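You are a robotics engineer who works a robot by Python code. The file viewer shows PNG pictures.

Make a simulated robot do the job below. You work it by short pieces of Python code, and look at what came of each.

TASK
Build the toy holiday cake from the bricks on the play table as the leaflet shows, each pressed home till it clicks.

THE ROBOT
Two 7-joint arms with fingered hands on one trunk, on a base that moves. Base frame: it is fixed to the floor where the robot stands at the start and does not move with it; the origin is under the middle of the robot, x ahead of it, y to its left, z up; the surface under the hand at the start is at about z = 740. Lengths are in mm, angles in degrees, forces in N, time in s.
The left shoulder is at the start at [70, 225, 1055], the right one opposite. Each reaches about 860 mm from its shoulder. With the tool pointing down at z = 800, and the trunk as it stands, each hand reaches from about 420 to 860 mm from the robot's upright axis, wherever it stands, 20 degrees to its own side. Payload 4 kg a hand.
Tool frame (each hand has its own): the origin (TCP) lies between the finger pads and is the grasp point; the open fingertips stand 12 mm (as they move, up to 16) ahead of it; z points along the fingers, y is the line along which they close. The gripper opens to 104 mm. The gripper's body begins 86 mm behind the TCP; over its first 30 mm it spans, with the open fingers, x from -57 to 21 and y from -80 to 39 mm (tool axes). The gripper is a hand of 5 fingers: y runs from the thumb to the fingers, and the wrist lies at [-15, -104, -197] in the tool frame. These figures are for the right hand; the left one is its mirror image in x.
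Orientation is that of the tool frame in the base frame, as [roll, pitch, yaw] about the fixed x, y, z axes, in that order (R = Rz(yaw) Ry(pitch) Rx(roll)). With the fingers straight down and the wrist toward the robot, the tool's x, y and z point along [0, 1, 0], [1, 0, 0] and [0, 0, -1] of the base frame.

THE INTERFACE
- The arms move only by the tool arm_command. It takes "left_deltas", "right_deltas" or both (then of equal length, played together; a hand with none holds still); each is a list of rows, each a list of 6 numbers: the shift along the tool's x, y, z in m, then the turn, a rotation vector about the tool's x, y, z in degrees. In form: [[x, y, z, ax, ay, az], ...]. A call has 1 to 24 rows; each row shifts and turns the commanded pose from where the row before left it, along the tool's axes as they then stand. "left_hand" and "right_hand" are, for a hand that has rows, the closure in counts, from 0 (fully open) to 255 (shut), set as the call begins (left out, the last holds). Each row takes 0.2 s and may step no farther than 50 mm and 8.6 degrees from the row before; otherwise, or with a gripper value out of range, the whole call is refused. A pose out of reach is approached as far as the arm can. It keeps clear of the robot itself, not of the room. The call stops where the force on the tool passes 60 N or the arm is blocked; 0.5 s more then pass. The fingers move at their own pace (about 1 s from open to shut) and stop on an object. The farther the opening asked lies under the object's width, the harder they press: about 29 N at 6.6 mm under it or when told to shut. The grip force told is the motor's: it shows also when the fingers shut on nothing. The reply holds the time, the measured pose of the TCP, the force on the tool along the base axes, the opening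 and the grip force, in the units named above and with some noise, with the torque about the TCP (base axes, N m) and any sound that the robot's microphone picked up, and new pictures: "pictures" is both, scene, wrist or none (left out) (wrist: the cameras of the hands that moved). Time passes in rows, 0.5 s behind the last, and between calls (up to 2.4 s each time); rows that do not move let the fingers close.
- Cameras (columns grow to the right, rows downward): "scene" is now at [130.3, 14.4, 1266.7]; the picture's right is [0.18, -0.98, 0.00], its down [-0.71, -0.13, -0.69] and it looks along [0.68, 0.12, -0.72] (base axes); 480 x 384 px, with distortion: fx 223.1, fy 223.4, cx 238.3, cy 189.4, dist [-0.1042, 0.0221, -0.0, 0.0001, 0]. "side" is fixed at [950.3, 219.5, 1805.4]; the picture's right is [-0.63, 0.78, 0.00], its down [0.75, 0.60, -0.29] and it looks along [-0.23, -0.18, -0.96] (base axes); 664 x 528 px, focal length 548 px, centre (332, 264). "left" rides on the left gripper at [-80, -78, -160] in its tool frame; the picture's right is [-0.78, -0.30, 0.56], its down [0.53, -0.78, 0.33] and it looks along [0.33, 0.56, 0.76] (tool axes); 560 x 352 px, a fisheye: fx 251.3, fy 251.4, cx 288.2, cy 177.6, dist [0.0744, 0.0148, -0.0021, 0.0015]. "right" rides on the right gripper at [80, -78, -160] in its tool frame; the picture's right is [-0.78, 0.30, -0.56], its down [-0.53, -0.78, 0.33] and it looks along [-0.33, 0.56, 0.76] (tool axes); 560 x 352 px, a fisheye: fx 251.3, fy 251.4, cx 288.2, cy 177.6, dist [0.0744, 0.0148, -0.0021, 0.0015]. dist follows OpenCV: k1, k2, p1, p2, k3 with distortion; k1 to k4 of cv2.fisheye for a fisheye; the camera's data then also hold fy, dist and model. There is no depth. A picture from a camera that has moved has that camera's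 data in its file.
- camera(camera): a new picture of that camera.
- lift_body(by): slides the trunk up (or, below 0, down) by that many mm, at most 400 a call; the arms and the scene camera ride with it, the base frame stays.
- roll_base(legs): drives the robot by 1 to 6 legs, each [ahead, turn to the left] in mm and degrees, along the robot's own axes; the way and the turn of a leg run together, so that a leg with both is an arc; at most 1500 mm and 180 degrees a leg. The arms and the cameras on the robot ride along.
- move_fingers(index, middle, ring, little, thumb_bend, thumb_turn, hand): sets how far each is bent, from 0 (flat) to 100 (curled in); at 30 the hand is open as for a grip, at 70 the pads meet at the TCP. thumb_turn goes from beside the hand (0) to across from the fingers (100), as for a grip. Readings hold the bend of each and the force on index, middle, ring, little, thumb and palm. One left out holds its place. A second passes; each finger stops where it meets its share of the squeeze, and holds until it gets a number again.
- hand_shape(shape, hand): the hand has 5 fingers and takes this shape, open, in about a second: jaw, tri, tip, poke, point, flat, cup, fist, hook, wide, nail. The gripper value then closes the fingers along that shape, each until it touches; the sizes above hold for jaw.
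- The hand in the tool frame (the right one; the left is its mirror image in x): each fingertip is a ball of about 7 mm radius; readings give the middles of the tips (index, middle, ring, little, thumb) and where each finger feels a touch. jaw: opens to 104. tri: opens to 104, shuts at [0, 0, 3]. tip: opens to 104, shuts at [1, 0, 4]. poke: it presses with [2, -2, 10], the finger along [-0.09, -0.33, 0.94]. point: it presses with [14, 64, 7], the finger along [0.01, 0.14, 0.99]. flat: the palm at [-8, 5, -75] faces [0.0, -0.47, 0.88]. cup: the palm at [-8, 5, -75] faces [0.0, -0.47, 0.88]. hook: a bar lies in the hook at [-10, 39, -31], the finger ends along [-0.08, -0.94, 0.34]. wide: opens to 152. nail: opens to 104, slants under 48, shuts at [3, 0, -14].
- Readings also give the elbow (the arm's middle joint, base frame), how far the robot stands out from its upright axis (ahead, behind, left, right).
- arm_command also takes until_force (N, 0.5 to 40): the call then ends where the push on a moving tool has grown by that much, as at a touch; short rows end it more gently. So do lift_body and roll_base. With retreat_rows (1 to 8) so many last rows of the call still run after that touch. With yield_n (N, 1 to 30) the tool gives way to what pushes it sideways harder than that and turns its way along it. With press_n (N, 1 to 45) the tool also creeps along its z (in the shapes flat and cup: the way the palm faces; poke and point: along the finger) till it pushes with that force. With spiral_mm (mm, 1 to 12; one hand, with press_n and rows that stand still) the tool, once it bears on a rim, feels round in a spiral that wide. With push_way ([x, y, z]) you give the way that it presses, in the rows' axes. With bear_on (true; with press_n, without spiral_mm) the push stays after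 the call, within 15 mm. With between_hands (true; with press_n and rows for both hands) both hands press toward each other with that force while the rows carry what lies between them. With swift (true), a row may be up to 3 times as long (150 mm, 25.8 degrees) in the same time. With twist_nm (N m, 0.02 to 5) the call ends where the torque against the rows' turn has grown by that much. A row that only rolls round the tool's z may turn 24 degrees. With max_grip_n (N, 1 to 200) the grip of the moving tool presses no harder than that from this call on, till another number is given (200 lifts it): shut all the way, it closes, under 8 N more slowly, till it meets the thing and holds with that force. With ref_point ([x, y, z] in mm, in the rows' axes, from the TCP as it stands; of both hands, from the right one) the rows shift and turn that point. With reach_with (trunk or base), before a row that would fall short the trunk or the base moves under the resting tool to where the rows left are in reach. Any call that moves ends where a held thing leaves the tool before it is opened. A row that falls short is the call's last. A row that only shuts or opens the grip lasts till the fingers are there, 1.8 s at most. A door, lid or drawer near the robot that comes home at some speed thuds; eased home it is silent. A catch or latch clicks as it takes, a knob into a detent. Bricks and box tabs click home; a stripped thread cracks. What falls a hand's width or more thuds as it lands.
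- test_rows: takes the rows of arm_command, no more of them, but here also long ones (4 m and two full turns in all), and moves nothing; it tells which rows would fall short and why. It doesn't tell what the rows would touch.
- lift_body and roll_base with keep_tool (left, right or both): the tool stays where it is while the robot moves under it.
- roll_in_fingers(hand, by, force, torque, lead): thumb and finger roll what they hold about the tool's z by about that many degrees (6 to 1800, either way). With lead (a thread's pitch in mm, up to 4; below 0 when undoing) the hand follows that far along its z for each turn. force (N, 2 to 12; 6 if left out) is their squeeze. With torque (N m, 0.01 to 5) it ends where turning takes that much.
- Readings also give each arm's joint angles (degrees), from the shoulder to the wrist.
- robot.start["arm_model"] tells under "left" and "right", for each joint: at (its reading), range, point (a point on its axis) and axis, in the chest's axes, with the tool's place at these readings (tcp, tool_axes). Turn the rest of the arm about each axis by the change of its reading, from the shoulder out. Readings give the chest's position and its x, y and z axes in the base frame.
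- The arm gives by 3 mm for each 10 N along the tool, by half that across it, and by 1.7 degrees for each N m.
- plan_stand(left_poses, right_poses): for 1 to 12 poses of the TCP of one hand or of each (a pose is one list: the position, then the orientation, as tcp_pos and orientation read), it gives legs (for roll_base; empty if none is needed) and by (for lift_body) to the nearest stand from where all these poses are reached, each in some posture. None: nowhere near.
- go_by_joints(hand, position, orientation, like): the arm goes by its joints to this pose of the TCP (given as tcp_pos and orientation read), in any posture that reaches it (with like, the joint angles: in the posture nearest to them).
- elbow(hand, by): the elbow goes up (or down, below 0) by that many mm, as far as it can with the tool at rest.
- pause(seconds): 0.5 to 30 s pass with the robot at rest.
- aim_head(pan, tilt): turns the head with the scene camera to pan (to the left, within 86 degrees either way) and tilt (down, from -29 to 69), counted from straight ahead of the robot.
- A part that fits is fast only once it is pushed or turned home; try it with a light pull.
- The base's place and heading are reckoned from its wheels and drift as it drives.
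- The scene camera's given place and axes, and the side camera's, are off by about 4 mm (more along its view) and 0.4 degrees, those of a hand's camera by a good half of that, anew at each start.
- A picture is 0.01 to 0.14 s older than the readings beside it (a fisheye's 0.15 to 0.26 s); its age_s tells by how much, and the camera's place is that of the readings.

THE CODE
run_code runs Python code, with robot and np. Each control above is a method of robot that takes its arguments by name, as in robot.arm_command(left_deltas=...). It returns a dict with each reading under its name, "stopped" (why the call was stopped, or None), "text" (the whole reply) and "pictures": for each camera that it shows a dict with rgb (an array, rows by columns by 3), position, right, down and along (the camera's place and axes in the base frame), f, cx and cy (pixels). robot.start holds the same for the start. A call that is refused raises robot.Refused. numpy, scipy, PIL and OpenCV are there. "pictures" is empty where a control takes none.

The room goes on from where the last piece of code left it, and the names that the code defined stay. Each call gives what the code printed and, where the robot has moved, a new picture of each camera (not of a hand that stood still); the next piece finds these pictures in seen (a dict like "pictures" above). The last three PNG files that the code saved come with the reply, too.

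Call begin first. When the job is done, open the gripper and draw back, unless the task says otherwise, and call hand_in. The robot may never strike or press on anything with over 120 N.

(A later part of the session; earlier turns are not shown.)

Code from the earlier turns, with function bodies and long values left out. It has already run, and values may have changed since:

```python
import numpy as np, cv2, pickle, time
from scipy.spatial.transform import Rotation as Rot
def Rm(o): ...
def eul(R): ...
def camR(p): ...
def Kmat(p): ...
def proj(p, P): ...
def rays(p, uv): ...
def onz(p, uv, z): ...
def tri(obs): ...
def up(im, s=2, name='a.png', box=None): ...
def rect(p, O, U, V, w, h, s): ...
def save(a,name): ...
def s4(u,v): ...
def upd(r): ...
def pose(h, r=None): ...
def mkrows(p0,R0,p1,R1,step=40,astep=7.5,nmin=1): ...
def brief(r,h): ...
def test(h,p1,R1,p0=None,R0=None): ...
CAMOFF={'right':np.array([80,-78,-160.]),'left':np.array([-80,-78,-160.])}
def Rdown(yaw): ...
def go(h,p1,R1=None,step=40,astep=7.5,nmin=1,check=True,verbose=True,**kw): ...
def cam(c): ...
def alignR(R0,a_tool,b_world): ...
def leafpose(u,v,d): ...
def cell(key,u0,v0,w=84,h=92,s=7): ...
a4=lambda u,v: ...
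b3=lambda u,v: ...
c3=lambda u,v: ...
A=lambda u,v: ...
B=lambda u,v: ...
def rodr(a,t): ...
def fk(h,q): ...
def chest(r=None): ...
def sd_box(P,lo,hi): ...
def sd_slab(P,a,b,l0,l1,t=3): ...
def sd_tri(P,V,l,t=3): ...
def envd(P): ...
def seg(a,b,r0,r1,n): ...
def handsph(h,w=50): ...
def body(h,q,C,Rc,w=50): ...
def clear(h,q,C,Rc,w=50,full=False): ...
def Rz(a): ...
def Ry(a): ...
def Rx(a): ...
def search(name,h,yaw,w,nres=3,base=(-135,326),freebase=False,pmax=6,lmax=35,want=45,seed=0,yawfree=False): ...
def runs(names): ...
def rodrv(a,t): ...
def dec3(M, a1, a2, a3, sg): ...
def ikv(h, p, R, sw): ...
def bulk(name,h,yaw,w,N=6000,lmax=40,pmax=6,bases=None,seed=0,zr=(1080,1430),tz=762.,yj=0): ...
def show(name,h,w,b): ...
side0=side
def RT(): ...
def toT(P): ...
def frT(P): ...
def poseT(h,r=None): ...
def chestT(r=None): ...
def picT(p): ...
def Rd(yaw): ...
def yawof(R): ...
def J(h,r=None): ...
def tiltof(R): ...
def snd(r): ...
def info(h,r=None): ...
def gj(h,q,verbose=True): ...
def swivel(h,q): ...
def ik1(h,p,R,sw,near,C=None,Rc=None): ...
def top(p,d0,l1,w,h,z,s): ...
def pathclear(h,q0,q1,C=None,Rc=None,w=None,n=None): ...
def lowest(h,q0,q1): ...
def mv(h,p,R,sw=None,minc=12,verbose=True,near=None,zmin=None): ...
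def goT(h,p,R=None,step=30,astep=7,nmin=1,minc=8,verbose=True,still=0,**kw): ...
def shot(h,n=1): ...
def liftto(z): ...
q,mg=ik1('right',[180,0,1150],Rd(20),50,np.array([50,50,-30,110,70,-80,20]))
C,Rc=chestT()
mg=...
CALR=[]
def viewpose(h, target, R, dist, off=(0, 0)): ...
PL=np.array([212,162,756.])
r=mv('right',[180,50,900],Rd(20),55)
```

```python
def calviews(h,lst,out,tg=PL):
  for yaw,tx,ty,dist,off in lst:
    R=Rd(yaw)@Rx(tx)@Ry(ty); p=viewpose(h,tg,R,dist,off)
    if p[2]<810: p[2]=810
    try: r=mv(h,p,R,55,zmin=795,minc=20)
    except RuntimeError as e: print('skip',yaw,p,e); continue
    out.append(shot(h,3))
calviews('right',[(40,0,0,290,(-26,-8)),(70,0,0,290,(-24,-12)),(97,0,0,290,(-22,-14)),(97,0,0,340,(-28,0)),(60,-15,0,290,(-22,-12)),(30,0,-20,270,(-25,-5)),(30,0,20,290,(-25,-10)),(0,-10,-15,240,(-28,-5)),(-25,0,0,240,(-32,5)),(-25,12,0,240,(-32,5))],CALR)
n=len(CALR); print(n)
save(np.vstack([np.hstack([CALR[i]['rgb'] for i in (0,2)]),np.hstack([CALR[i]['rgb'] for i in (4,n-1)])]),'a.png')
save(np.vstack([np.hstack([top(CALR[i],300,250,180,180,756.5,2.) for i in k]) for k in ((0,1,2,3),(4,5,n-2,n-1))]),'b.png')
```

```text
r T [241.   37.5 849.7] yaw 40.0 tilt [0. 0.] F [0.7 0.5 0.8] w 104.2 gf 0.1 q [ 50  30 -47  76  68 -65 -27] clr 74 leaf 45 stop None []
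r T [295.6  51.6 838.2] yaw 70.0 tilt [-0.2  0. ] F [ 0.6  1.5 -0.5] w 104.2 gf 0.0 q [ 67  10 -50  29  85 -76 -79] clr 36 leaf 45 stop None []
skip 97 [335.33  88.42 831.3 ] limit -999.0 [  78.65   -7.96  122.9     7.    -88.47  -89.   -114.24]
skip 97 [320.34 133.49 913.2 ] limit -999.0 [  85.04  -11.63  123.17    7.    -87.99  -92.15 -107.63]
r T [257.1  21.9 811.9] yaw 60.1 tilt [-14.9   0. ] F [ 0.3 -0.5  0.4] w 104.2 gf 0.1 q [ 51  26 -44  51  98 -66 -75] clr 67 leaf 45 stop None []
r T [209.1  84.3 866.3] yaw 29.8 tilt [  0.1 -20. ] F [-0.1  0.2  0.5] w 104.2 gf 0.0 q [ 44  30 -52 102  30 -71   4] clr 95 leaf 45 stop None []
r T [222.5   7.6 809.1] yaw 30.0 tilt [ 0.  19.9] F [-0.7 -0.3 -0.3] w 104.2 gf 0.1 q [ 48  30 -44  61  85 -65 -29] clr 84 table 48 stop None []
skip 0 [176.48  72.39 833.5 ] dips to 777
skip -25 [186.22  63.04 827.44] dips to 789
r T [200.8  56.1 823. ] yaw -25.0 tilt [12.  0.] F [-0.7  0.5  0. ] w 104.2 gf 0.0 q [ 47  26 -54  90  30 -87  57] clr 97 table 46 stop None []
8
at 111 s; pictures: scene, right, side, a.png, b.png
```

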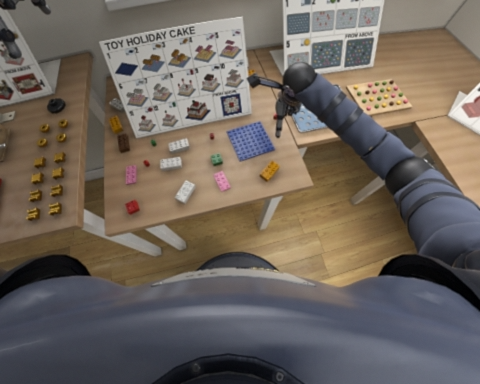

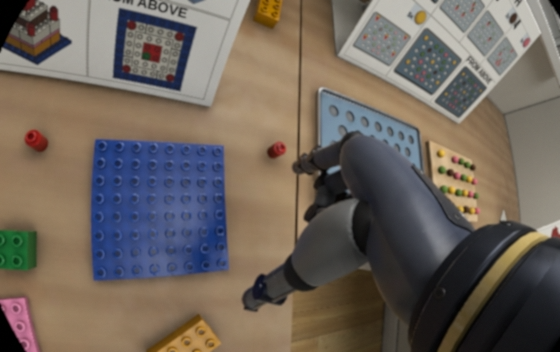

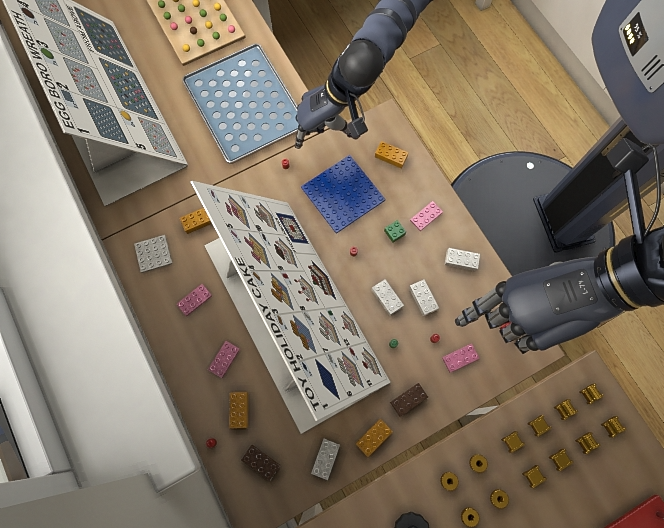

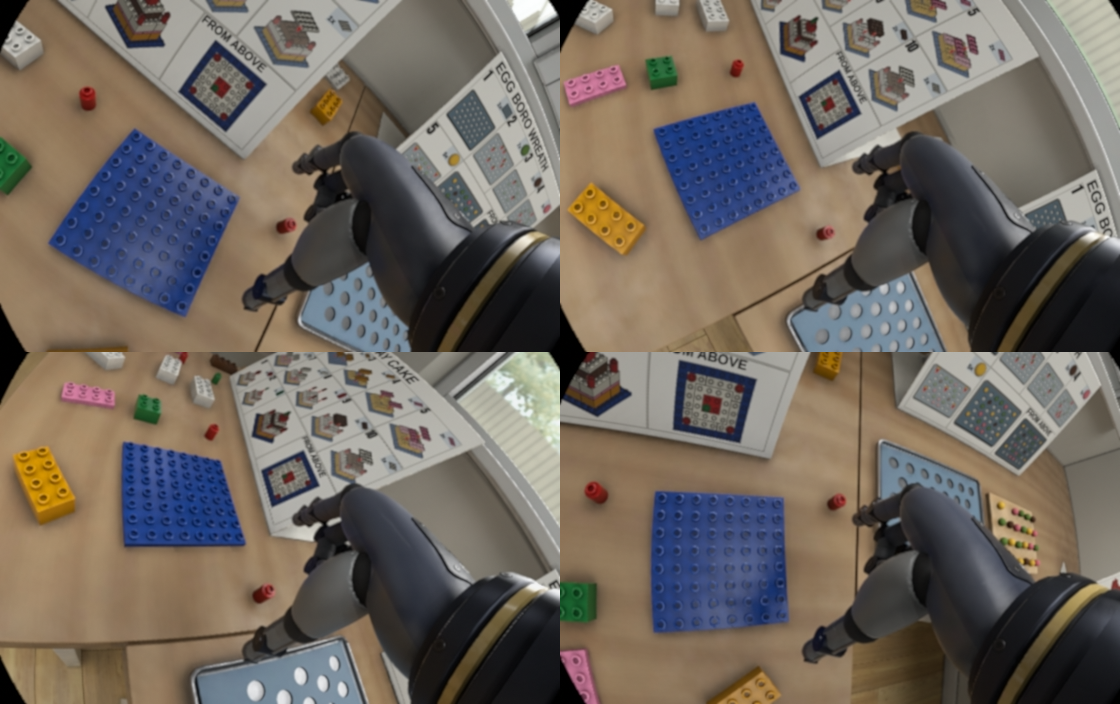

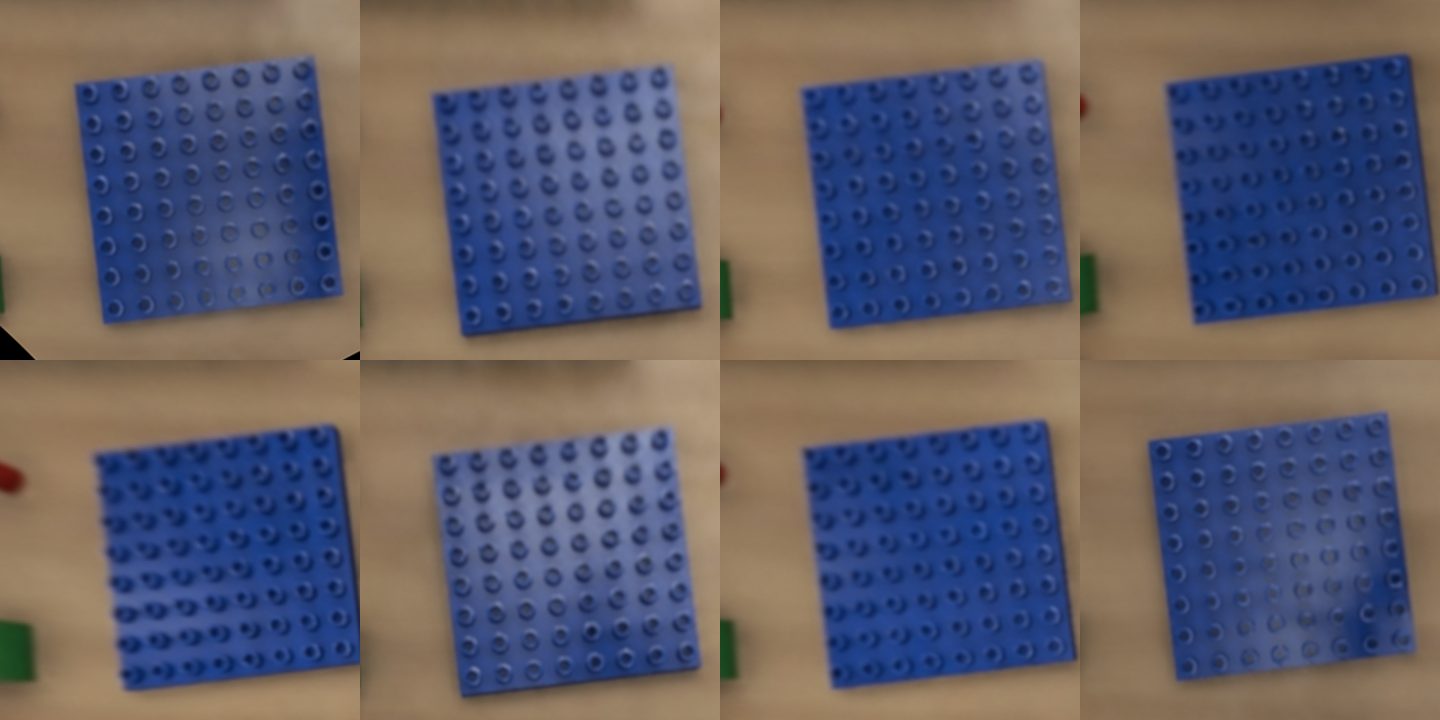

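```python
lib8 = r'''
from scipy.ndimage import map_coordinates, gaussian_filter1d
from scipy.optimize import least_squares
HE={'right':np.zeros(6),'left':np.zeros(6)}   # hand-eye corrections in camera axes: mm, deg
def fix(p,he=None):
    if 'hand' not in p or p['hand'] not in HE: return p
    he=HE[p['hand']] if he is None else he
    q=dict(p); Rc=camR(p); U,_,Vt=np.linalg.svd(Rc); Rc=U@Vt
    q['position']=p['position']+Rc@he[:3]; Rn=Rc@Rot.from_rotvec(np.radians(he[3:])).as_matrix()
    q['right'],q['down'],q['along']=Rn[:,0],Rn[:,1],Rn[:,2]; q['fixed']=True; q.pop('hand'); q['h']=p['hand']
    return q
def boxedges(dim,R,t,campos,step=4,margin=3,crease=False):
    # unit-box coordinates of sample points (box: x,y in -.5...5, z in 0..1), tangents, kind
    dim=np.array(dim,float); c=R.T@(campos-t); lo=np.array([-.5,-.5,0]); hi=np.array([.5,.5,1])
    vis={(a,s):(c[a]>hi[a]*dim[a] if s else c[a]<lo[a]*dim[a]) for a in range(3) for s in (0,1)}
    U=[];Tn=[];K=[]
    for a in range(3):
        b,d=[i for i in range(3) if i!=a]
        for sb in (0,1):
            for sd in (0,1):
                n=int(vis[b,sb])+int(vis[d,sd])
                if n==0 or (n==2 and not crease) or dim[a]<2*margin+1: continue
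                for s in np.linspace(margin/dim[a],1-margin/dim[a],max(2,int((dim[a]-2*margin)/step)+1)):
                    u=np.zeros(3); u[a]=lo[a]+s; u[b]=(hi if sb else lo)[b]; u[d]=(hi if sd else lo)[d]
                    U.append(u); Tn.append(np.eye(3)[a]); K.append(n)
    return np.array(U),np.array(Tn),np.array(K)
def findedges(p,P,Tn,Cc,feat,rng=4,sig=.7,signed=True,minG=1.5):
    q=proj(p,P); tq=proj(p,P+Tn*.5)-q; tq/=np.linalg.norm(tq,axis=1)[:,None]+1e-9; n=np.stack([-tq[:,1],tq[:,0]],1)
    n*=np.sign(((q-proj(p,Cc))*n).sum(1))[:,None]   # outward
    s=np.arange(-rng-2,rng+2.01,.25); F=feat if feat.ndim==3 else feat[...,None]
    G=0
    prof=np.zeros((len(q),len(s),F.shape[2]))
    for o in (-1,0,1):
        X=q[:,None]+n[:,None]*s[None,:,None]+tq[:,None]*o
        for ch in range(F.shape[2]): prof[...,ch]+=map_coordinates(F[...,ch],[X[...,1],X[...,0]],order=1,mode='nearest')/3
    g=gaussian_filter1d(prof,sig*4,axis=1,order=1)*4
    g=-g[...,0] if signed else np.linalg.norm(g,axis=2)
    g2=g.copy(); g2[:,abs(s)>rng]=-1e9; k=g2.argmax(1); i=np.arange(len(q))
    a,b,c=g[i,k-1],g[i,k],g[i,k+1]; off=s[k]+.25*np.clip((a-c)/(2*(a-2*b+c)-1e-9),-1,1)
    H,W=F.shape[:2]
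    ok=(b>minG)&(abs(s[k])<rng-.1)&(q[:,0]>4)&(q[:,0]<W-5)&(q[:,1]>4)&(q[:,1]<H-5)
    return q+n*off[:,None],n,ok,b
def featc(p,kind):
    a=p['rgb'].astype(float); R,G,B=a[...,0],a[...,1],a[...,2]
    return {'blue':B-R,'orange':R-1.6*B,'white':B-.55*R,'pink':(R+B)/2-G,'red':R-1.5*G,'green':G-R,'brown':-(R+G+B)/3}[kind]
'''
open('lib8.py','w').write(lib8); exec(lib8)
def calib(sets,x0,iters=(10,5,3,2),fixz=None,th=None):
    # x: px,py,pz,yaw,size,thick,bias, he(6) per set
    x=np.array(x0,float)
    for rng in iters:
        obs=[]
        for k,ps in enumerate(sets):
            for p in ps:
                pf=fix(p,x[7+6*k:13+6*k]); dim=np.array([x[4],x[4],x[5]]); R=Rz(x[3]); U,Tn,K=boxedges(dim,R,x[:3],pf['position'])
                e,n,ok,b=findedges(pf,(U*dim)@R.T+x[:3],Tn@R.T,x[:3],featc(p,'blue'),rng,minG=8)
                obs.append((k,p,U[ok],e[ok],n[ok]))
        def res(x,split=False):
            dim=np.array([x[4],x[4],x[5]]); R=Rz(x[3])
            o=[((proj(fix(p,x[7+6*k:13+6*k]),(U*dim)@R.T+x[:3])-e)*n).sum(1)+x[6] for k,p,U,e,n in obs]
            if split: return o
            pr=[x[7+6*k:13+6*k]/np.array([2,2,2,.25,.25,.25])*1.0 for k in range(len(sets))]
            return np.concatenate(o+pr+[[x[6]*3]]+([[(x[2]-fixz)*20]] if fixz else [])+([[(x[5]-th)*20]] if th else []))
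        x=least_squares(res,x,loss='soft_l1',f_scale=.5).x
    print('rms per view',[round(float(np.sqrt((o**2).mean())),2) for o in res(x,True)])
    return x
xc=calib([CALR],[208,146,742,7,126,6,0,0,0,0,0,0,0]); print(xc)
r=mv('right',[110,45,850],Rd(0),55,zmin=800)
r=upd(robot.arm_command(right_deltas=[[0]*6]*3,right_hand=150)); info('right'); print(r['right_fingertips'])
r=goT('right',[110,45,772],Rd(0))
r=goT('right',[110,45,742],Rd(0),step=1.5,until_force=3)
r=upd(robot.pause(seconds=1)); info('right'); print(r['right_fingertips'], r['right_finger forces'])
```

```text
rms per view [0.69, 0.22, 0.39, 0.51, 0.29, 0.51, 0.2, 0.7]
[208.49 146.49 743.64   5.88 127.57   3.77  -0.05   1.6   -1.67  -1.78  -0.54   0.36   0.84]
r T [108.8  46.4 850.1] yaw 0.1 tilt [0.  0.1] F [-0.   0.5  0. ] w 104.2 gf 0.1 q [ 27  42 -41 119  29 -76  36] clr 131 table 32 stop None []
r T [109.2  46.5 849.8] yaw -0.0 tilt [0.1 0.2] F [ 0.2 -0.1  0.1] w 41.1 gf 0.0 q [ 28  41 -41 119  29 -77  36] clr 132 table 32 stop None []
[[0.3, 27.8, 3.6], [-9.2, -4.0, -47.6], [-24.6, -6.6, -55.2], [-35.9, -8.2, -62.0], [0.0, -28.6, 3.4]]
r T [108.9  42.5 771.7] yaw -0.0 tilt [ 0.  -0.4] F [-0.4 -0.3  0.8] w 41.2 gf 0.0 q [ 21  40 -44 111  22 -66  36] clr 53 table 32 stop None []
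r T [111.5  44.9 752.3] yaw 0.1 tilt [-0.2  0. ] F [ 0.5 -0.3  0.3] w 44.3 gf 0.1 q [ 20  38 -44 107  21 -62  35] clr 34 table 32 stop stopped in row 16 (right hand): the force on the tool changed by as much as was asked; the commanded pose now lies on the row's line, as far along as the tool got ["stopped in row 16 (right hand): the force on the tool changed by as much as was asked; the commanded pose now lies on the row's line, as far along as the tool got"]
r T [111.6  44.7 752.3] yaw -0.0 tilt [-0.3  0. ] F [ 0.1 -0.2 -0.1] w 44.3 gf 0.0 q [ 20  38 -44 107  21 -62  35] clr 34 table 32 stop None []
[[0.3, 27.7, 4.5], [-9.2, -4.0, -47.6], [-24.6, -6.6, -55.2], [-35.9, -8.2, -62.0], [0.2, -28.3, 1.5]] [0.0, 0.1, 0.1, 0.0, 0.1, 0.1]
at 120 s; pictures: scene, right, side
```

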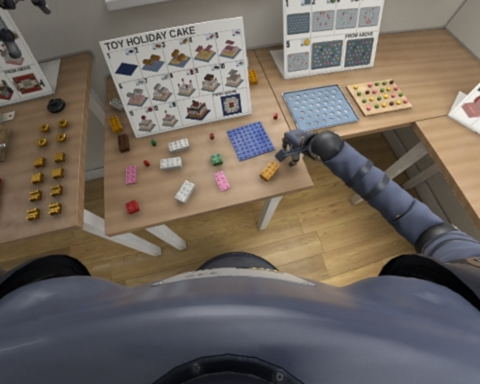

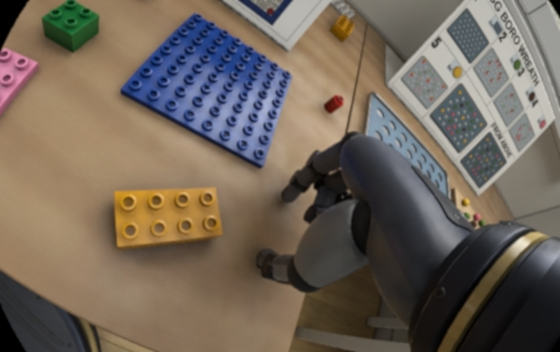

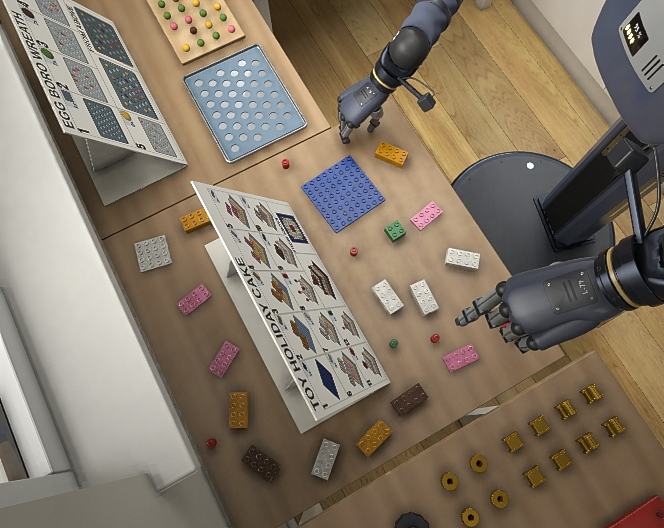

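```python
pT=shot('right',3); CALR.append(pT)
r=goT('right',[110,30,900],Rd(0))
r=mv('right',[100,-120,1000],Rd(10),55)
CALL=[]
PL=np.array([208,146,747.])
r=mv('left',[180,330,950],Rd(-20),55)
calviews('left',[(-20,0,0,260,(30,0)),(-45,0,0,290,(26,-8)),(-83,0,0,290,(24,-12)),(-100,0,0,290,(22,-14)),(-83,0,0,340,(28,0)),(-60,-15,0,300,(22,-12)),(-40,0,20,280,(25,-5)),(-40,0,-15,300,(25,-10)),(-20,0,0,300,(25,-10)),(0,0,0,250,(32,5)),(10,12,0,250,(32,5)),(-10,0,0,225,(34,5))],CALL)
n=len(CALL); print(n)
xc=calib([CALR,CALL],list(xc)+[0]*6); print(xc)
xc2=calib([CALR,CALL],xc,fixz=741); print(xc2)
save(np.vstack([np.hstack([CALL[i]['rgb'] for i in (0,2)]),np.hstack([CALL[i]['rgb'] for i in (4,n-1)])]),'a.png')
```

```text
r T [111.6  29.9 899.9] yaw -0.0 tilt [0.3 0.1] F [-1.4 -0.3 -0.2] w 44.3 gf 0.1 q [ 32  43 -37 121  36 -83  35] clr 180 table 32 stop None []
r T [  99.1 -120.4 1000.7] yaw 9.8 tilt [-0.2  0. ] F [-0.3  0.2  0.2] w 44.3 gf 0.0 q [ 35  58 -17 109  68 -82   4] clr 281 table 32 stop None []
l T [180.5 329.5 949.1] yaw -19.9 tilt [-0.1  0.2] F [-0.2 -0.5 -0.1] w 101.7 gf 0.1 q [ 48  36 -50 124  34 -97  55] clr 70 lstuff 6 stop None []
l T [239.9 264.7 840.5] yaw -20.0 tilt [0.4 0.1] F [0.1 0.2 1.5] w 101.7 gf 0.1 q [ 44  25 -57 100  22 -80  51] clr 54 leaf 45 stop None []
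l T [251.  283.4 849.4] yaw -45.0 tilt [ 0.3 -0.1] F [-0.2 -0.1  0.4] w 101.7 gf 0.0 q [ 44  31 -52  97  41 -68  19] clr 60 leaf 45 stop None []
skip -83 [317.92 252.17 838.59] clearance (np.float64(14.740677057164035), 'leaf', 48)
skip -100 [339.01 229.03 831.3 ] clearance (np.float64(-3.781835304437827), 'leaf', 48)
l T [309.8 214.7 914.2] yaw -83.0 tilt [0.3 0. ] F [-0.9  0.8  0.2] w 101.7 gf 0.1 q [ 65  17 -55  63  77 -70 -36] clr 58 leaf 48 stop None []
l T [251.9 308.3 818.9] yaw -59.7 tilt [-15.2   0. ] F [0.2 1.  0.3] w 101.7 gf 0.1 q [ 30  38 -42  97  57 -44 -12] clr 44 lstuff 8 stop None []
l T [217.8 240.5 874.6] yaw -40.1 tilt [-0.1 20.2] F [-0.2 -0.5  0.2] w 101.7 gf 0.1 q [ 48  20 -63 104  15 -89  31] clr 99 leaf 45 stop None []
l T [245.6 313.9 819.8] yaw -39.9 tilt [ -0.1 -15. ] F [-0.1 -0.2 -0.2] w 101.7 gf 0.1 q [ 35  35 -43  94  54 -59  16] clr 46 lstuff 6 stop None []
l T [183.7 296.3 852.3] yaw -19.8 tilt [-0.1  0.3] F [ 0.8 -0.3  1. ] w 101.7 gf 0.0 q [ 39  31 -56 115  20 -86  55] clr 49 lstuff 6 stop None []
l T [229.1 264.1 836.9] yaw 0.1 tilt [-0.2 -0.1] F [-0.1  0.4  1.8] w 101.7 gf 0.1 q [ 46  21 -62  99  14 -93  72] clr 60 leaf 45 stop None []
l T [226.6 267.3 831.7] yaw 10.0 tilt [12.1  0. ] F [-0.4  0.2  0.7] w 101.7 gf 0.0 q [ 49  18 -59  91  26 -98  77] clr 52 leaf 41 stop None []
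l T [256.2 261.7 813.4] yaw -10.0 tilt [0. 0.] F [-0.1  0.2 -0.2] w 101.7 gf 0.0 q [ 44  22 -59  93  16 -80  60] clr 24 leaf 45 stop None []
10
rms per view [1.17, 0.35, 0.58, 0.33, 0.26, 0.33, 0.18, 0.49, 0.56, 0.36, 1.22, 0.23, 0.49, 0.7, 0.25, 0.33, 0.79, 0.4, 0.44]
[207.82 145.79 743.78   7.17 128.29   4.62  -0.55   3.8   -0.18  -0.95   0.08  -0.05  -0.07  -0.06   0.52  -0.65  -0.38   0.04  -0.69]
rms per view [1.13, 0.31, 0.63, 0.34, 0.25, 0.31, 0.33, 0.52, 0.47, 0.35, 1.25, 0.3, 0.36, 0.76, 0.34, 0.34, 0.77, 0.38, 0.49]
[207.68 145.84 741.97   7.21 128.07   6.46  -0.76   2.78   1.2   -0.21   0.29   0.03   0.02   0.67   1.16   0.26  -0.34   0.03  -0.8 ]
at 144 s; pictures: scene, right, left, side, a.png
```

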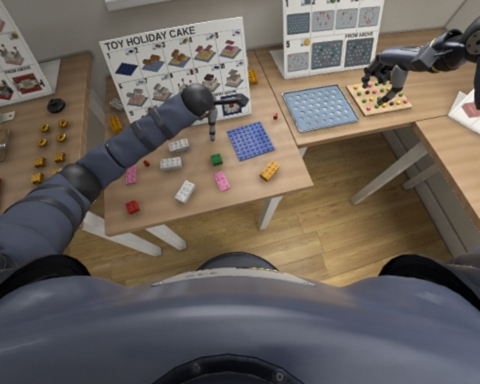

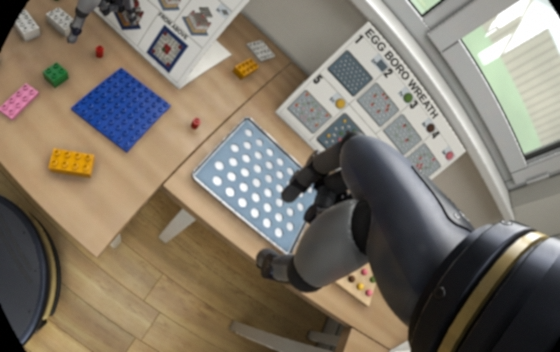

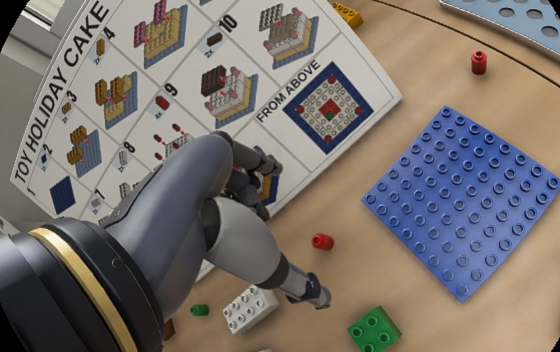

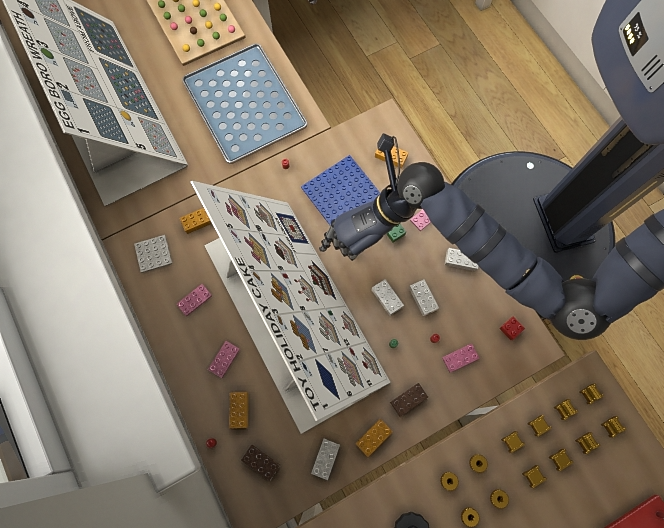

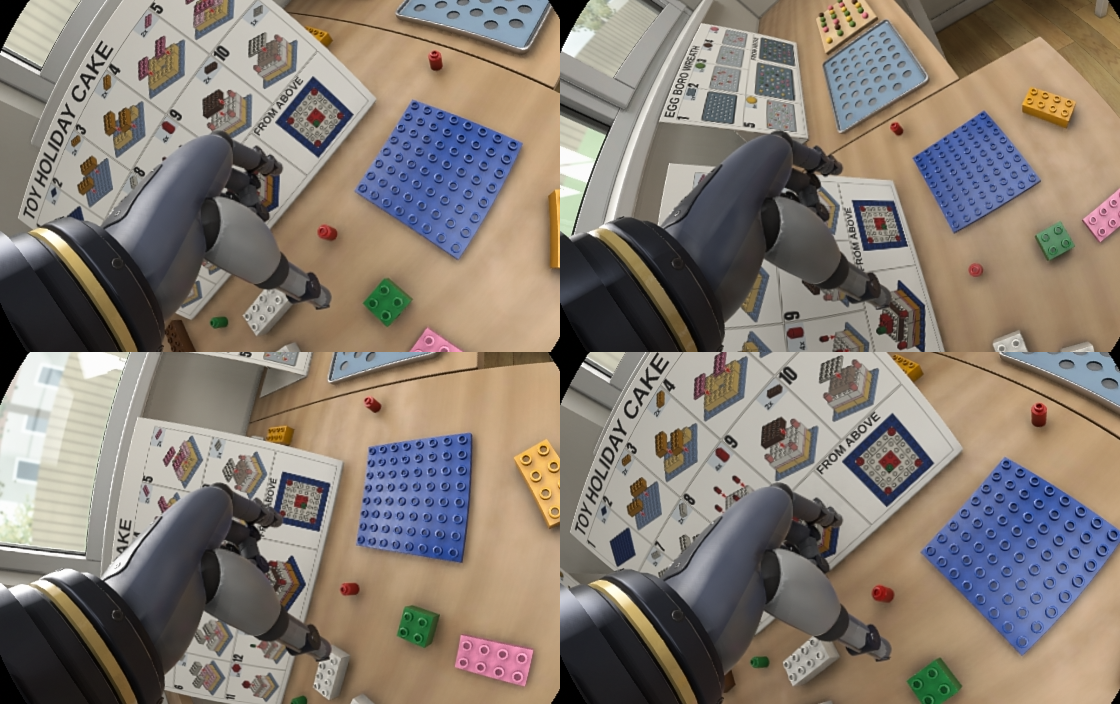

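```python
HE['right']=np.array([2.4,-.3,-1.,0.,.1,.3]); HE['left']=np.array([.3,.8,-.2,-.35,.03,-.5])
lib9 = r'''
def colmask(p,kind):
    hsv=cv2.cvtColor(p['rgb'],cv2.COLOR_RGB2HSV).astype(float); H,S,V=hsv[...,0]*2,hsv[...,1]/255,hsv[...,2]/255
    if kind=='blue': return (H>205)&(H<245)&(S>.25)&(V>.2)&(featc(p,'blue')>28)
    if kind=='orange': return (H>25)&(H<52)&(S>.53)&(V>.2)
    if kind=='pink': return (H>300)&(H<355)&(S>.18)&(V>.25)
    if kind=='red': return ((H>345)|(H<12))&(S>.5)&(V>.12)
    if kind=='green': return (H>90)&(H<170)&(S>.3)
    if kind=='brown': return ((H>345)|(H<30))&(S>.25)&(V<.42)
    if kind=='white': return (S<.17)&(V>.4)
def handmask(p,pad=3):
    # rough picture mask of the camera's own hand, from finger readings
    m=np.zeros(p['rgb'].shape[:2],np.uint8); h=p.get('h',p.get('hand'))
    if h not in ('left','right'): return m>0
    s=1 if h=='right' else -1; cx=lambda x:(x if h=='right' else 576-x)
    cv2.fillPoly(m,[np.array([[cx(x),y] for x,y in [(340,128),(370,130),(470,222),(576,215),(576,352),(400,352),(395,325),(355,265),(300,290),(288,250),(302,205),(310,165)]],np.int32)],1)
    tips=p['tips']
    for tip,base in ((tips[0],(335,160)),(tips[4],(305,268))):
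        u=proj(p,p['tcp']+p['Rt']@tip)[0]; cv2.line(m,(int(u[0]),int(u[1])),(cx(base[0]),base[1]),1,24+2*pad)
    return m>0
def xform(x): return Rz(x[3])@Ry(x[5])@Rx(x[4]), np.array(x[:3])
def fitbox(pics,dim,x0,kind,free=(0,1,3),freedim=(),iters=(6,3,2),minG=3,prior=None,shift=0,extra=None,signed=True,crease=False,bias=0):
    x=np.zeros(9); x[:len(x0)]=x0; x[6:]=dim; idx=list(free)+[6+i for i in freedim]; xi=x.copy()
    pics=[fix(p) for p in pics]; CM=[colmask(p,kind) for p in pics]; HM=[handmask(p) if 'tips' in p else np.zeros(p['rgb'].shape[:2],bool) for p in pics]
    sh=np.zeros((len(pics),2))
    for rng in iters:
        obs=[]
        for k,p in enumerate(pics):
            R,t=xform(x); U,Tn,K=boxedges(x[6:],R,t,p['position'],step=2.5 if x[6]<100 else 4,margin=2.5)
            P=(U*x[6:])@R.T+t
            e,n,ok,b=findedges(p,P,Tn@R.T,t+R@[0,0,x[8]/2],featc(p,kind) if signed else p['rgb'].astype(float),rng,minG=minG,signed=signed)
            H,W=CM[k].shape
            at=lambda M,o:M[np.clip(np.round(e[:,1]+n[:,1]*o).astype(int),0,H-1),np.clip(np.round(e[:,0]+n[:,0]*o).astype(int),0,W-1)]
            ok&=(at(CM[k],-2)|at(CM[k],-3))&~at(HM[k],0)&~at(HM[k],2)
            if extra is not None: ok&=extra(p,P,U,e,n)
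            obs.append((p,U[ok],e[ok],n[ok]))
        def res(v,split=False):
            y=x.copy(); y[idx]=v[:len(idx)]; R,t=xform(y); s=v[len(idx):].reshape(-1,2) if shift else sh
            o=[((proj(p,(U*y[6:])@R.T+t)+s[k]-e)*n).sum(1)+bias if len(U) else np.zeros(0) for k,(p,U,e,n) in enumerate(obs)]
            if split: return o
            pr=[(y[idx]-xi[idx])*.02]+([s.ravel()*shift] if shift else [])+([[(y[i]-v0)/sg for i,(v0,sg) in prior.items()]] if prior else [])
            return np.concatenate(o+pr)
        v=least_squares(res,np.r_[x[idx],sh.ravel()] if shift else x[idx],loss='soft_l1',f_scale=.4).x
        o=res(v,True); x[idx]=v[:len(idx)]
    FIT['obs']=obs; FIT['x']=x.copy(); FIT['n']=[len(a) for a in o]; FIT['rms']=[round(float(np.sqrt(np.mean(np.minimum(a**2,4)))),2) if len(a) else None for a in o]
    return x
FIT={}
def drawbox(p,boxes,center,half=70,s=5,pts=None,studs=False):
    p=fix(p); c=proj(p,center)[0]; x0,y0=int(c[0]-half),int(c[1]-half)
    M=np.array([[s,0,(-x0+.5)*s-.5],[0,s,(-y0+.5)*s-.5]],float)
    im=cv2.warpAffine(p['rgb'],M,(2*half*s,2*half*s),flags=cv2.INTER_CUBIC)
    T=lambda q:(q-[x0,y0]+.5)*s-.5
    for x,col in boxes:
        R,t=xform(x); U,Tn,K=boxedges(x[6:],R,t,p['position'],step=2,margin=0.01,crease=True)
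        for q in T(proj(p,(U*x[6:])@R.T+t)): cv2.circle(im,(int(round(q[0])),int(round(q[1]))),1,col,-1)
    if pts is not None:
        for q in T(pts): cv2.circle(im,(int(round(q[0])),int(round(q[1]))),2,(255,0,255),1)
    return im
'''
open('lib9.py','w').write(lib9); exec(lib9)
def vis(p,P,m=35):
    q=proj(fix(p),P)[0]; return m<q[0]<560-m and m<q[1]<352-m
for name,kind,dim,x0 in [('or1','orange',(64,32,19.2),(80,122,742,-52)),('pk4','pink',(64,32,6.4),(83,274,742,10)),('g','green',(32,32,19.2),(160,275,742,3))]:
    ps=[p for p in CALR+CALL if vis(p,x0[:3])]
    x=fitbox(ps,dim,x0,kind,free=(0,1,2,3),freedim=(0,1,2),iters=(8,5,3,2),shift=1.5)
    print(name,x,FIT['n'],FIT['rms'])
    save(np.hstack([drawbox(ps[i],[(x,(0,255,255))],x[:3],half=55,s=4) for i in (0,len(ps)//2,-1)]),name+'.png')
```

```text
or1 [ 75.23 120.7  743.19 -54.52   0.     0.    63.05  31.11  18.45] [62, 82, 82, 61, 69, 82, 82, 82, 81, 82, 82, 63] [0.5, 0.2, 0.35, 0.43, 0.52, 0.29, 0.38, 0.31, 0.17, 0.19, 0.26, 0.6]
pk4 [ 81.03 272.96 743.03  11.83   0.     0.    63.23  31.13   6.5 ] [69, 74, 74, 52, 72, 74, 74] [0.2, 0.31, 0.23, 0.22, 0.23, 0.13, 0.15]
g [156.69 273.09 743.32   4.52   0.     0.    30.4   30.74  18.36] [53, 50, 56, 56, 52, 56, 50, 29, 49, 56, 45, 25, 45, 53, 41] [0.28, 0.26, 0.15, 0.54, 0.28, 0.2, 0.61, 0.21, 0.3, 0.2, 0.25, 0.35, 0.16, 0.23, 0.19]
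at 144 s; pictures: or1.png, pk4.png, g.png
```

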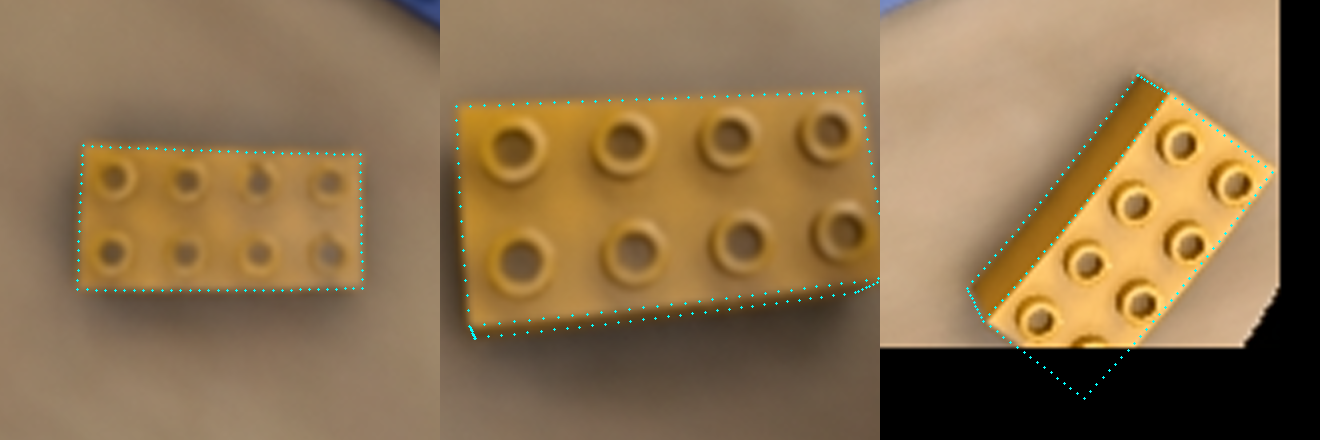

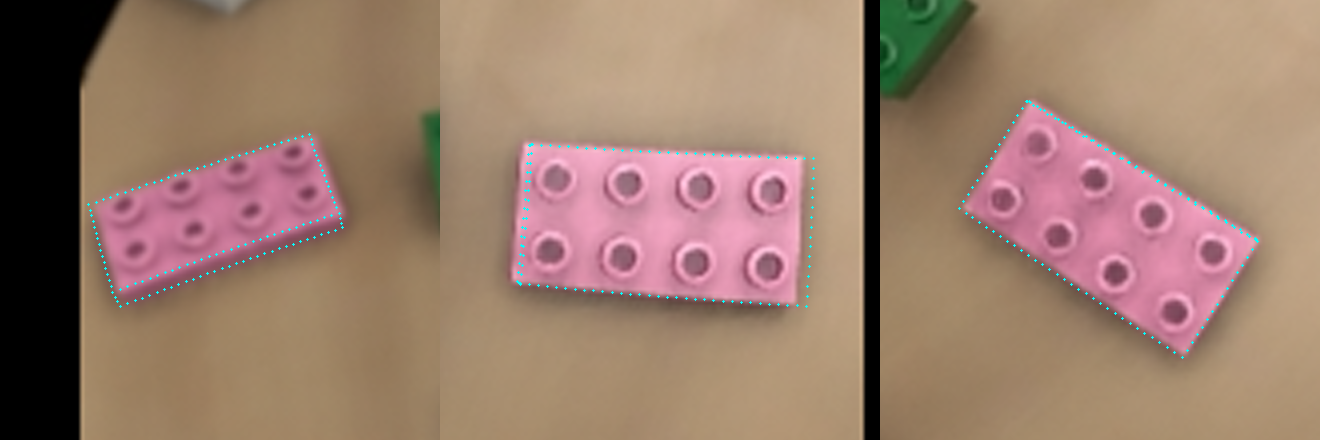

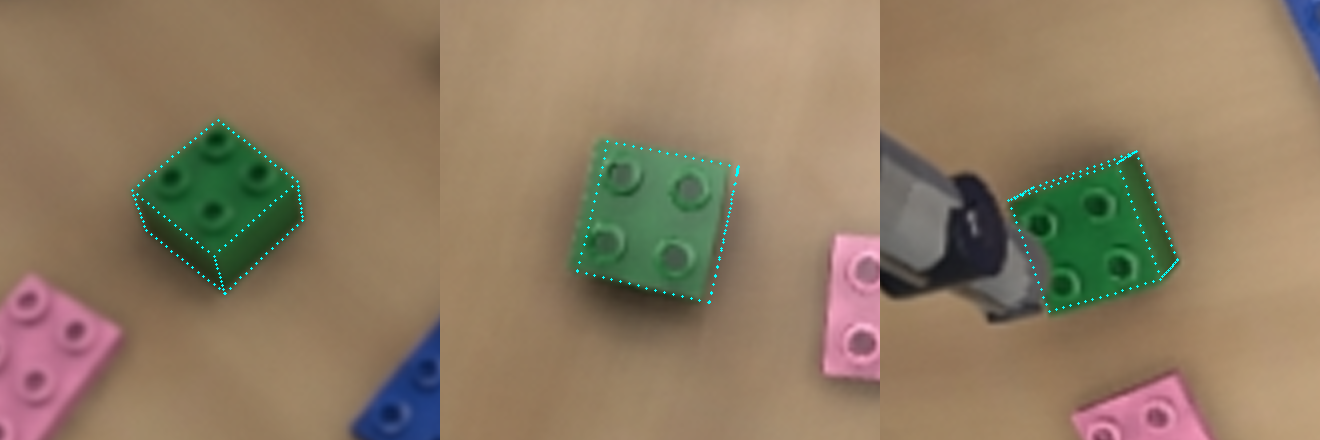

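```python
ZT=742.3
BR=np.array([63.6,31.6,19.2]); PLT=np.array([63.6,31.6,6.4]); BASE=np.array([127.8,127.8,6.0])
r=goT('left',[200,330,930],Rd(-20))
r=mv('left',[170,430,1000],Rd(-20),70)
def cnt(w): return int(np.clip(round(255*(1-w/104)),0,255))
def opento(h,w,**kw):
    return upd(robot.arm_command(**{h+'_deltas':[[0.]*6],h+'_hand':cnt(w)},**kw))
r=mv('right',[75,120,850],Rd(35.5),55,zmin=800)
r=opento('right',56)
r=mv('right',[75.2,120.7,795],Rd(35.5),55)
p=shot('right',3)
x=fitbox([p],BR,(75.2,120.7,ZT,-54.5),'orange',bias=-.3); print(x,FIT['n'],FIT['rms']); print(p['tcp'],p['tips'][[0,4]])
save(drawbox(p,[(x,(0,255,255))],x[:3],pts=FIT['obs'][0][2]),'a.png')
```

```text
l T [197.9 331.7 929.4] yaw -20.0 tilt [-0.2 -0.1] F [-1.2  0.3 -0.3] w 101.7 gf 0.1 q [ 46  37 -51 120  32 -92  53] clr 68 lstuff 6 stop None []
l T [170.1 429.2 999.9] yaw -20.0 tilt [-0.1 -0.2] F [-0.1  0.4 -0.4] w 101.7 gf 0.1 q [ 53  60 -46 134  53 -89  54] clr 150 lstuff 6 stop None []
r T [ 74.7 119.7 849.8] yaw 35.7 tilt [ 0.2 -0.3] F [ 0.2 -0.   0.3] w 44.3 gf 0.1 q [ 28  41 -44 121  48 -70   5] clr 131 table 32 stop None []
r T [ 76.1 119.8 796.2] yaw 35.7 tilt [ 0.2 -0.2] F [-0.2 -0.7  0.6] w 54.5 gf 0.1 q [ 24  40 -46 115  44 -63   2] clr 77 table 32 stop None []
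[ 75.2 120.7 742.3 -54.5   0.    0.   63.6  31.6  19.2] [0] [None]
[ 75.82 119.86 796.6 ] [[  0.3  34.9   3.9]
 [  0.1 -35.9   2.4]]
at 150 s; pictures: scene, right, left, side, a.png
```

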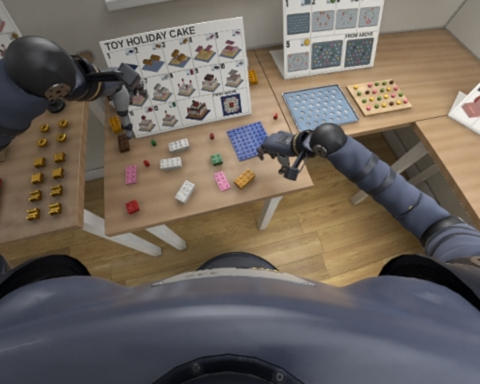

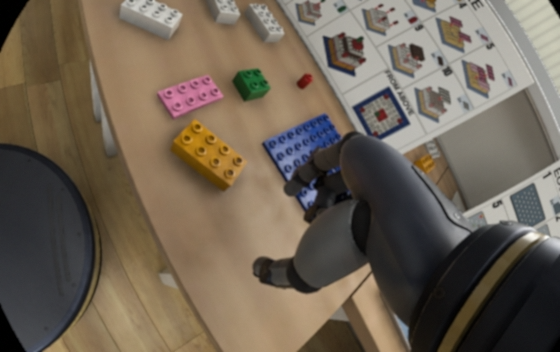

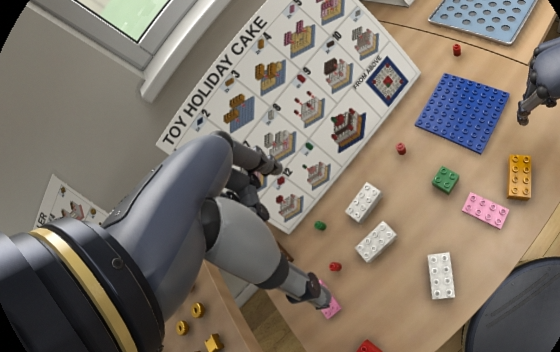

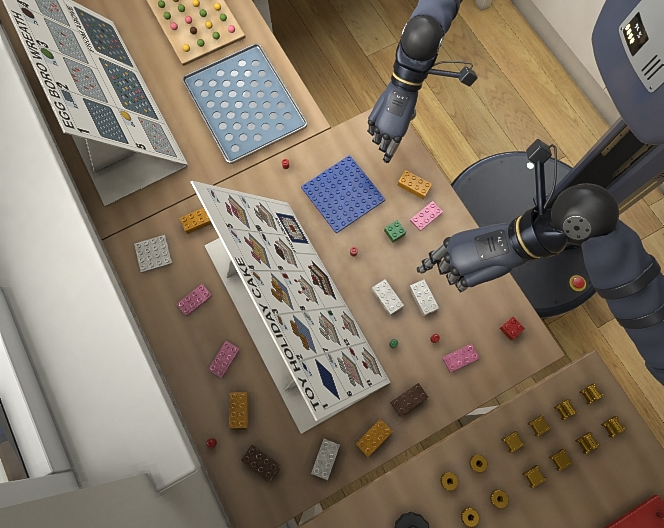

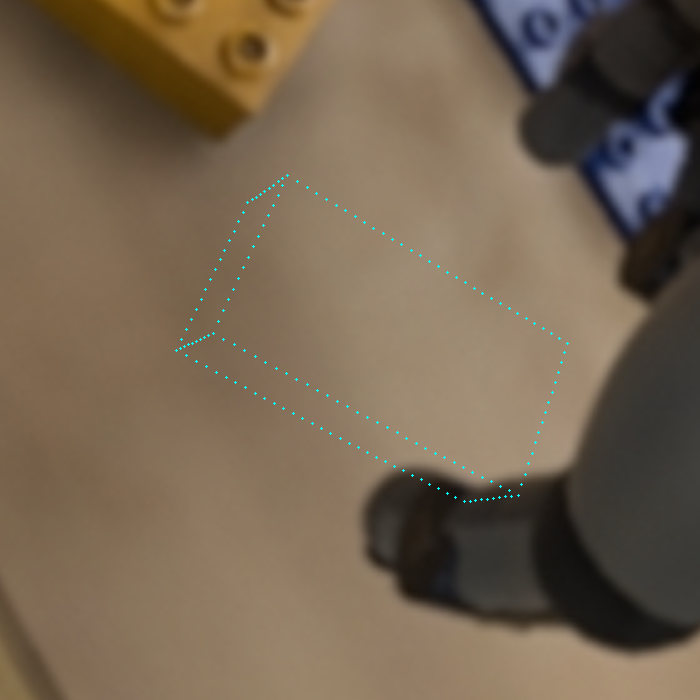

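```python
def blob(p,kind,near,z,rad=60):
    p=fix(p); m=colmask(p,kind)
    if 'tips' in p: m&=~handmask(p)
    v,u=np.nonzero(m); P=onz(p,np.c_[u,v],z); k=np.linalg.norm(P[:,:2]-near[:2],axis=1)<rad; P=P[k][:,:2]
    c=P.mean(0); w,V=np.linalg.eigh(np.cov((P-c).T)); return c,np.degrees(np.arctan2(V[1,1],V[0,1])),len(P)
c,a,n=blob(p,'orange',np.array([70,195]),ZT+13); print(c,a,n)
pl=shot('left',2)
x=fitbox([p,pl],BR,(c[0],c[1],ZT,a),'orange',bias=-.3,iters=(8,5,3,2),shift=1.5); print(x,FIT['n'],FIT['rms']); xo=x
print(fitbox([pl],PLT,(81,273,ZT,11.8),'pink',bias=-.3), fitbox([pl],BASE,(208,146,ZT,7),'blue'))
d=np.abs(seen['side']['rgb'].astype(float)-side0['rgb']).max(2)
save(np.hstack([np.dstack([d*2]*3),cv2.resize(drawbox(p,[(x,(0,255,255))],x[:3]),(528,528))]),'a.png')
```

```text
[ 64.35 203.54] 116.04663704687478 2832
[ 69.01 202.99 742.3  119.71   0.     0.    63.6   31.6   19.2 ] [77, 77] [0.18, 0.36]
[ 82.34 272.91 742.3   11.97   0.     0.    63.6   31.6    6.4 ] [209.65 145.85 742.3    7.21   0.     0.   127.8  127.8    6.  ]
at 151 s; pictures: scene, side, a.png
```

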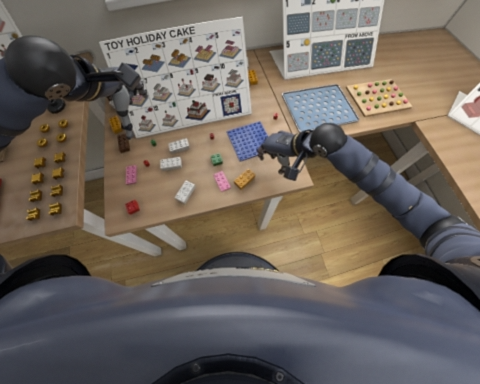

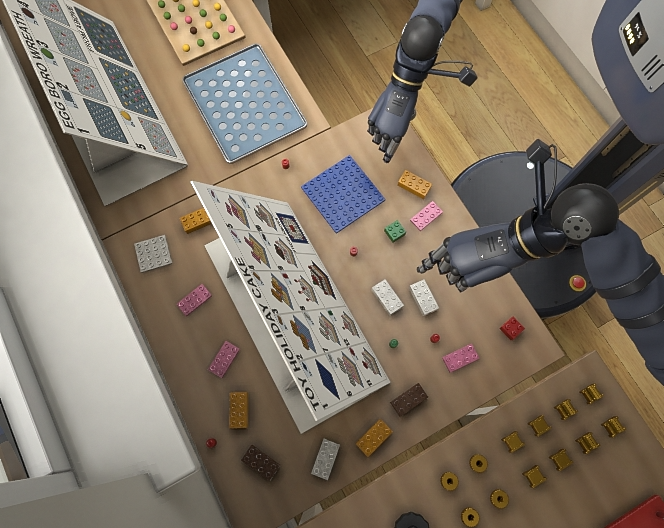

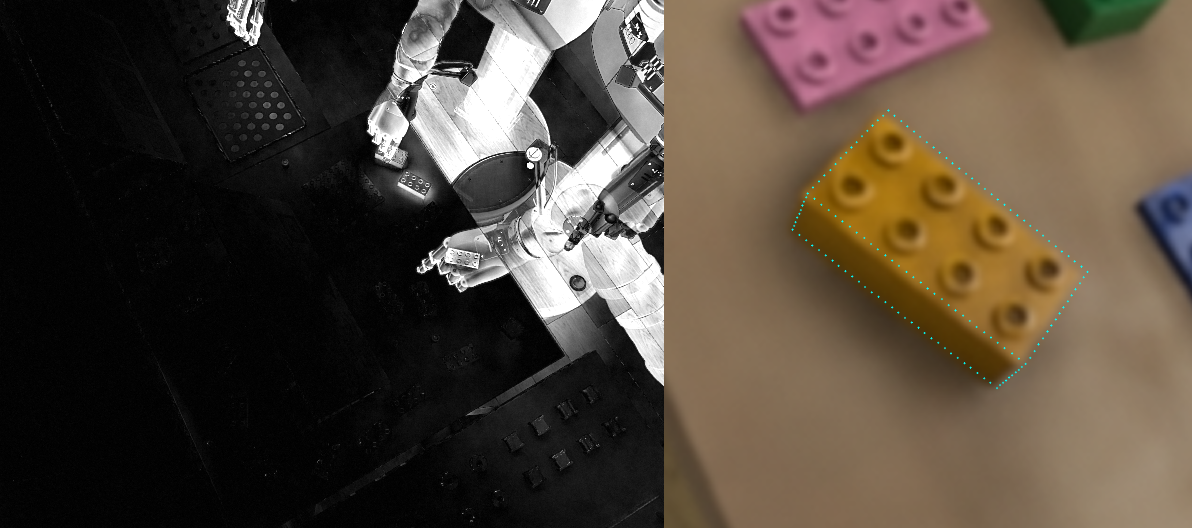

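```python
r=goT('right',[69,203,795],Rd(29.7))
p=shot('right',3)
x=fitbox([p],BR,xo[:4],'orange',bias=-.3); print(x,FIT['n'],FIT['rms']); assert FIT['n'][0]>30
yaw=x[3]-90
r=goT('right',[x[0],x[1],ZT+17.5],Rd(yaw),step=8)
r=goT('right',[x[0],x[1],ZT+17.5],Rd(yaw))
p1=shot('right',2)
r=upd(robot.arm_command(right_deltas=[[0.]*6],right_hand=255,max_grip_n=20)); info('right'); print(r['right_fingertips'],r['right_finger forces'])
p2=shot('right',2)
r=goT('right',poseT('right')[0]+[0,0,40],step=10)
p3=shot('right',3); print(p3['tips'][[0,4]])
save(np.hstack([drawbox(q,[],q['tcp'],half=60,s=4) for q in (p1,p2,p3)]),'a.png')
```

```text
r T [ 69.4 202.9 794.2] yaw 29.7 tilt [-0.1  0.4] F [ 0.   0.4 -0.6] w 54.5 gf 0.0 q [ 22  27 -51 118  26 -71  16] clr 76 table 32 stop None []
[ 68.16 203.42 742.3  119.59   0.     0.    63.6   31.6   19.2 ] [44] [0.25]
r T [ 67.4 204.1 759.5] yaw 29.7 tilt [0.3 0. ] F [-0.3 -0.6  0.5] w 54.5 gf 0.2 q [ 19  27 -53 113  23 -66  15] clr 42 table 32 stop None []
r T [ 67.3 204.2 760.9] yaw 29.7 tilt [-0.1 -0.2] F [-0.4  0.2  0.2] w 54.5 gf 0.0 q [ 19  27 -53 113  23 -66  15] clr 41 table 32 stop None []
r T [ 67.5 204.1 760.9] yaw 29.7 tilt [-0.1 -0.2] F [0.1 0.  0.1] w 24.4 gf 19.7 q [ 19  27 -53 114  23 -66  15] clr 42 table 32 stop None []
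[[0.1, 20.6, 3.8], [-8.2, -3.6, -53.3], [-24.9, -6.5, -61.1], [-36.1, -7.4, -66.4], [0.2, -20.2, 2.1]] [18.7, 0.0, 0.1, 0.0, 18.8, 0.1]
r T [ 68.  201.7 800.4] yaw 29.7 tilt [-0.3 -0.4] F [ 0.8  0.3 -0.5] w 24.4 gf 19.6 q [ 22  28 -51 119  26 -72  16] clr 82 table 32 stop None []
[[  0.1  20.6   3.8]
 [  0.2 -20.2   2.1]]
at 159 s; pictures: scene, right, side, a.png
```

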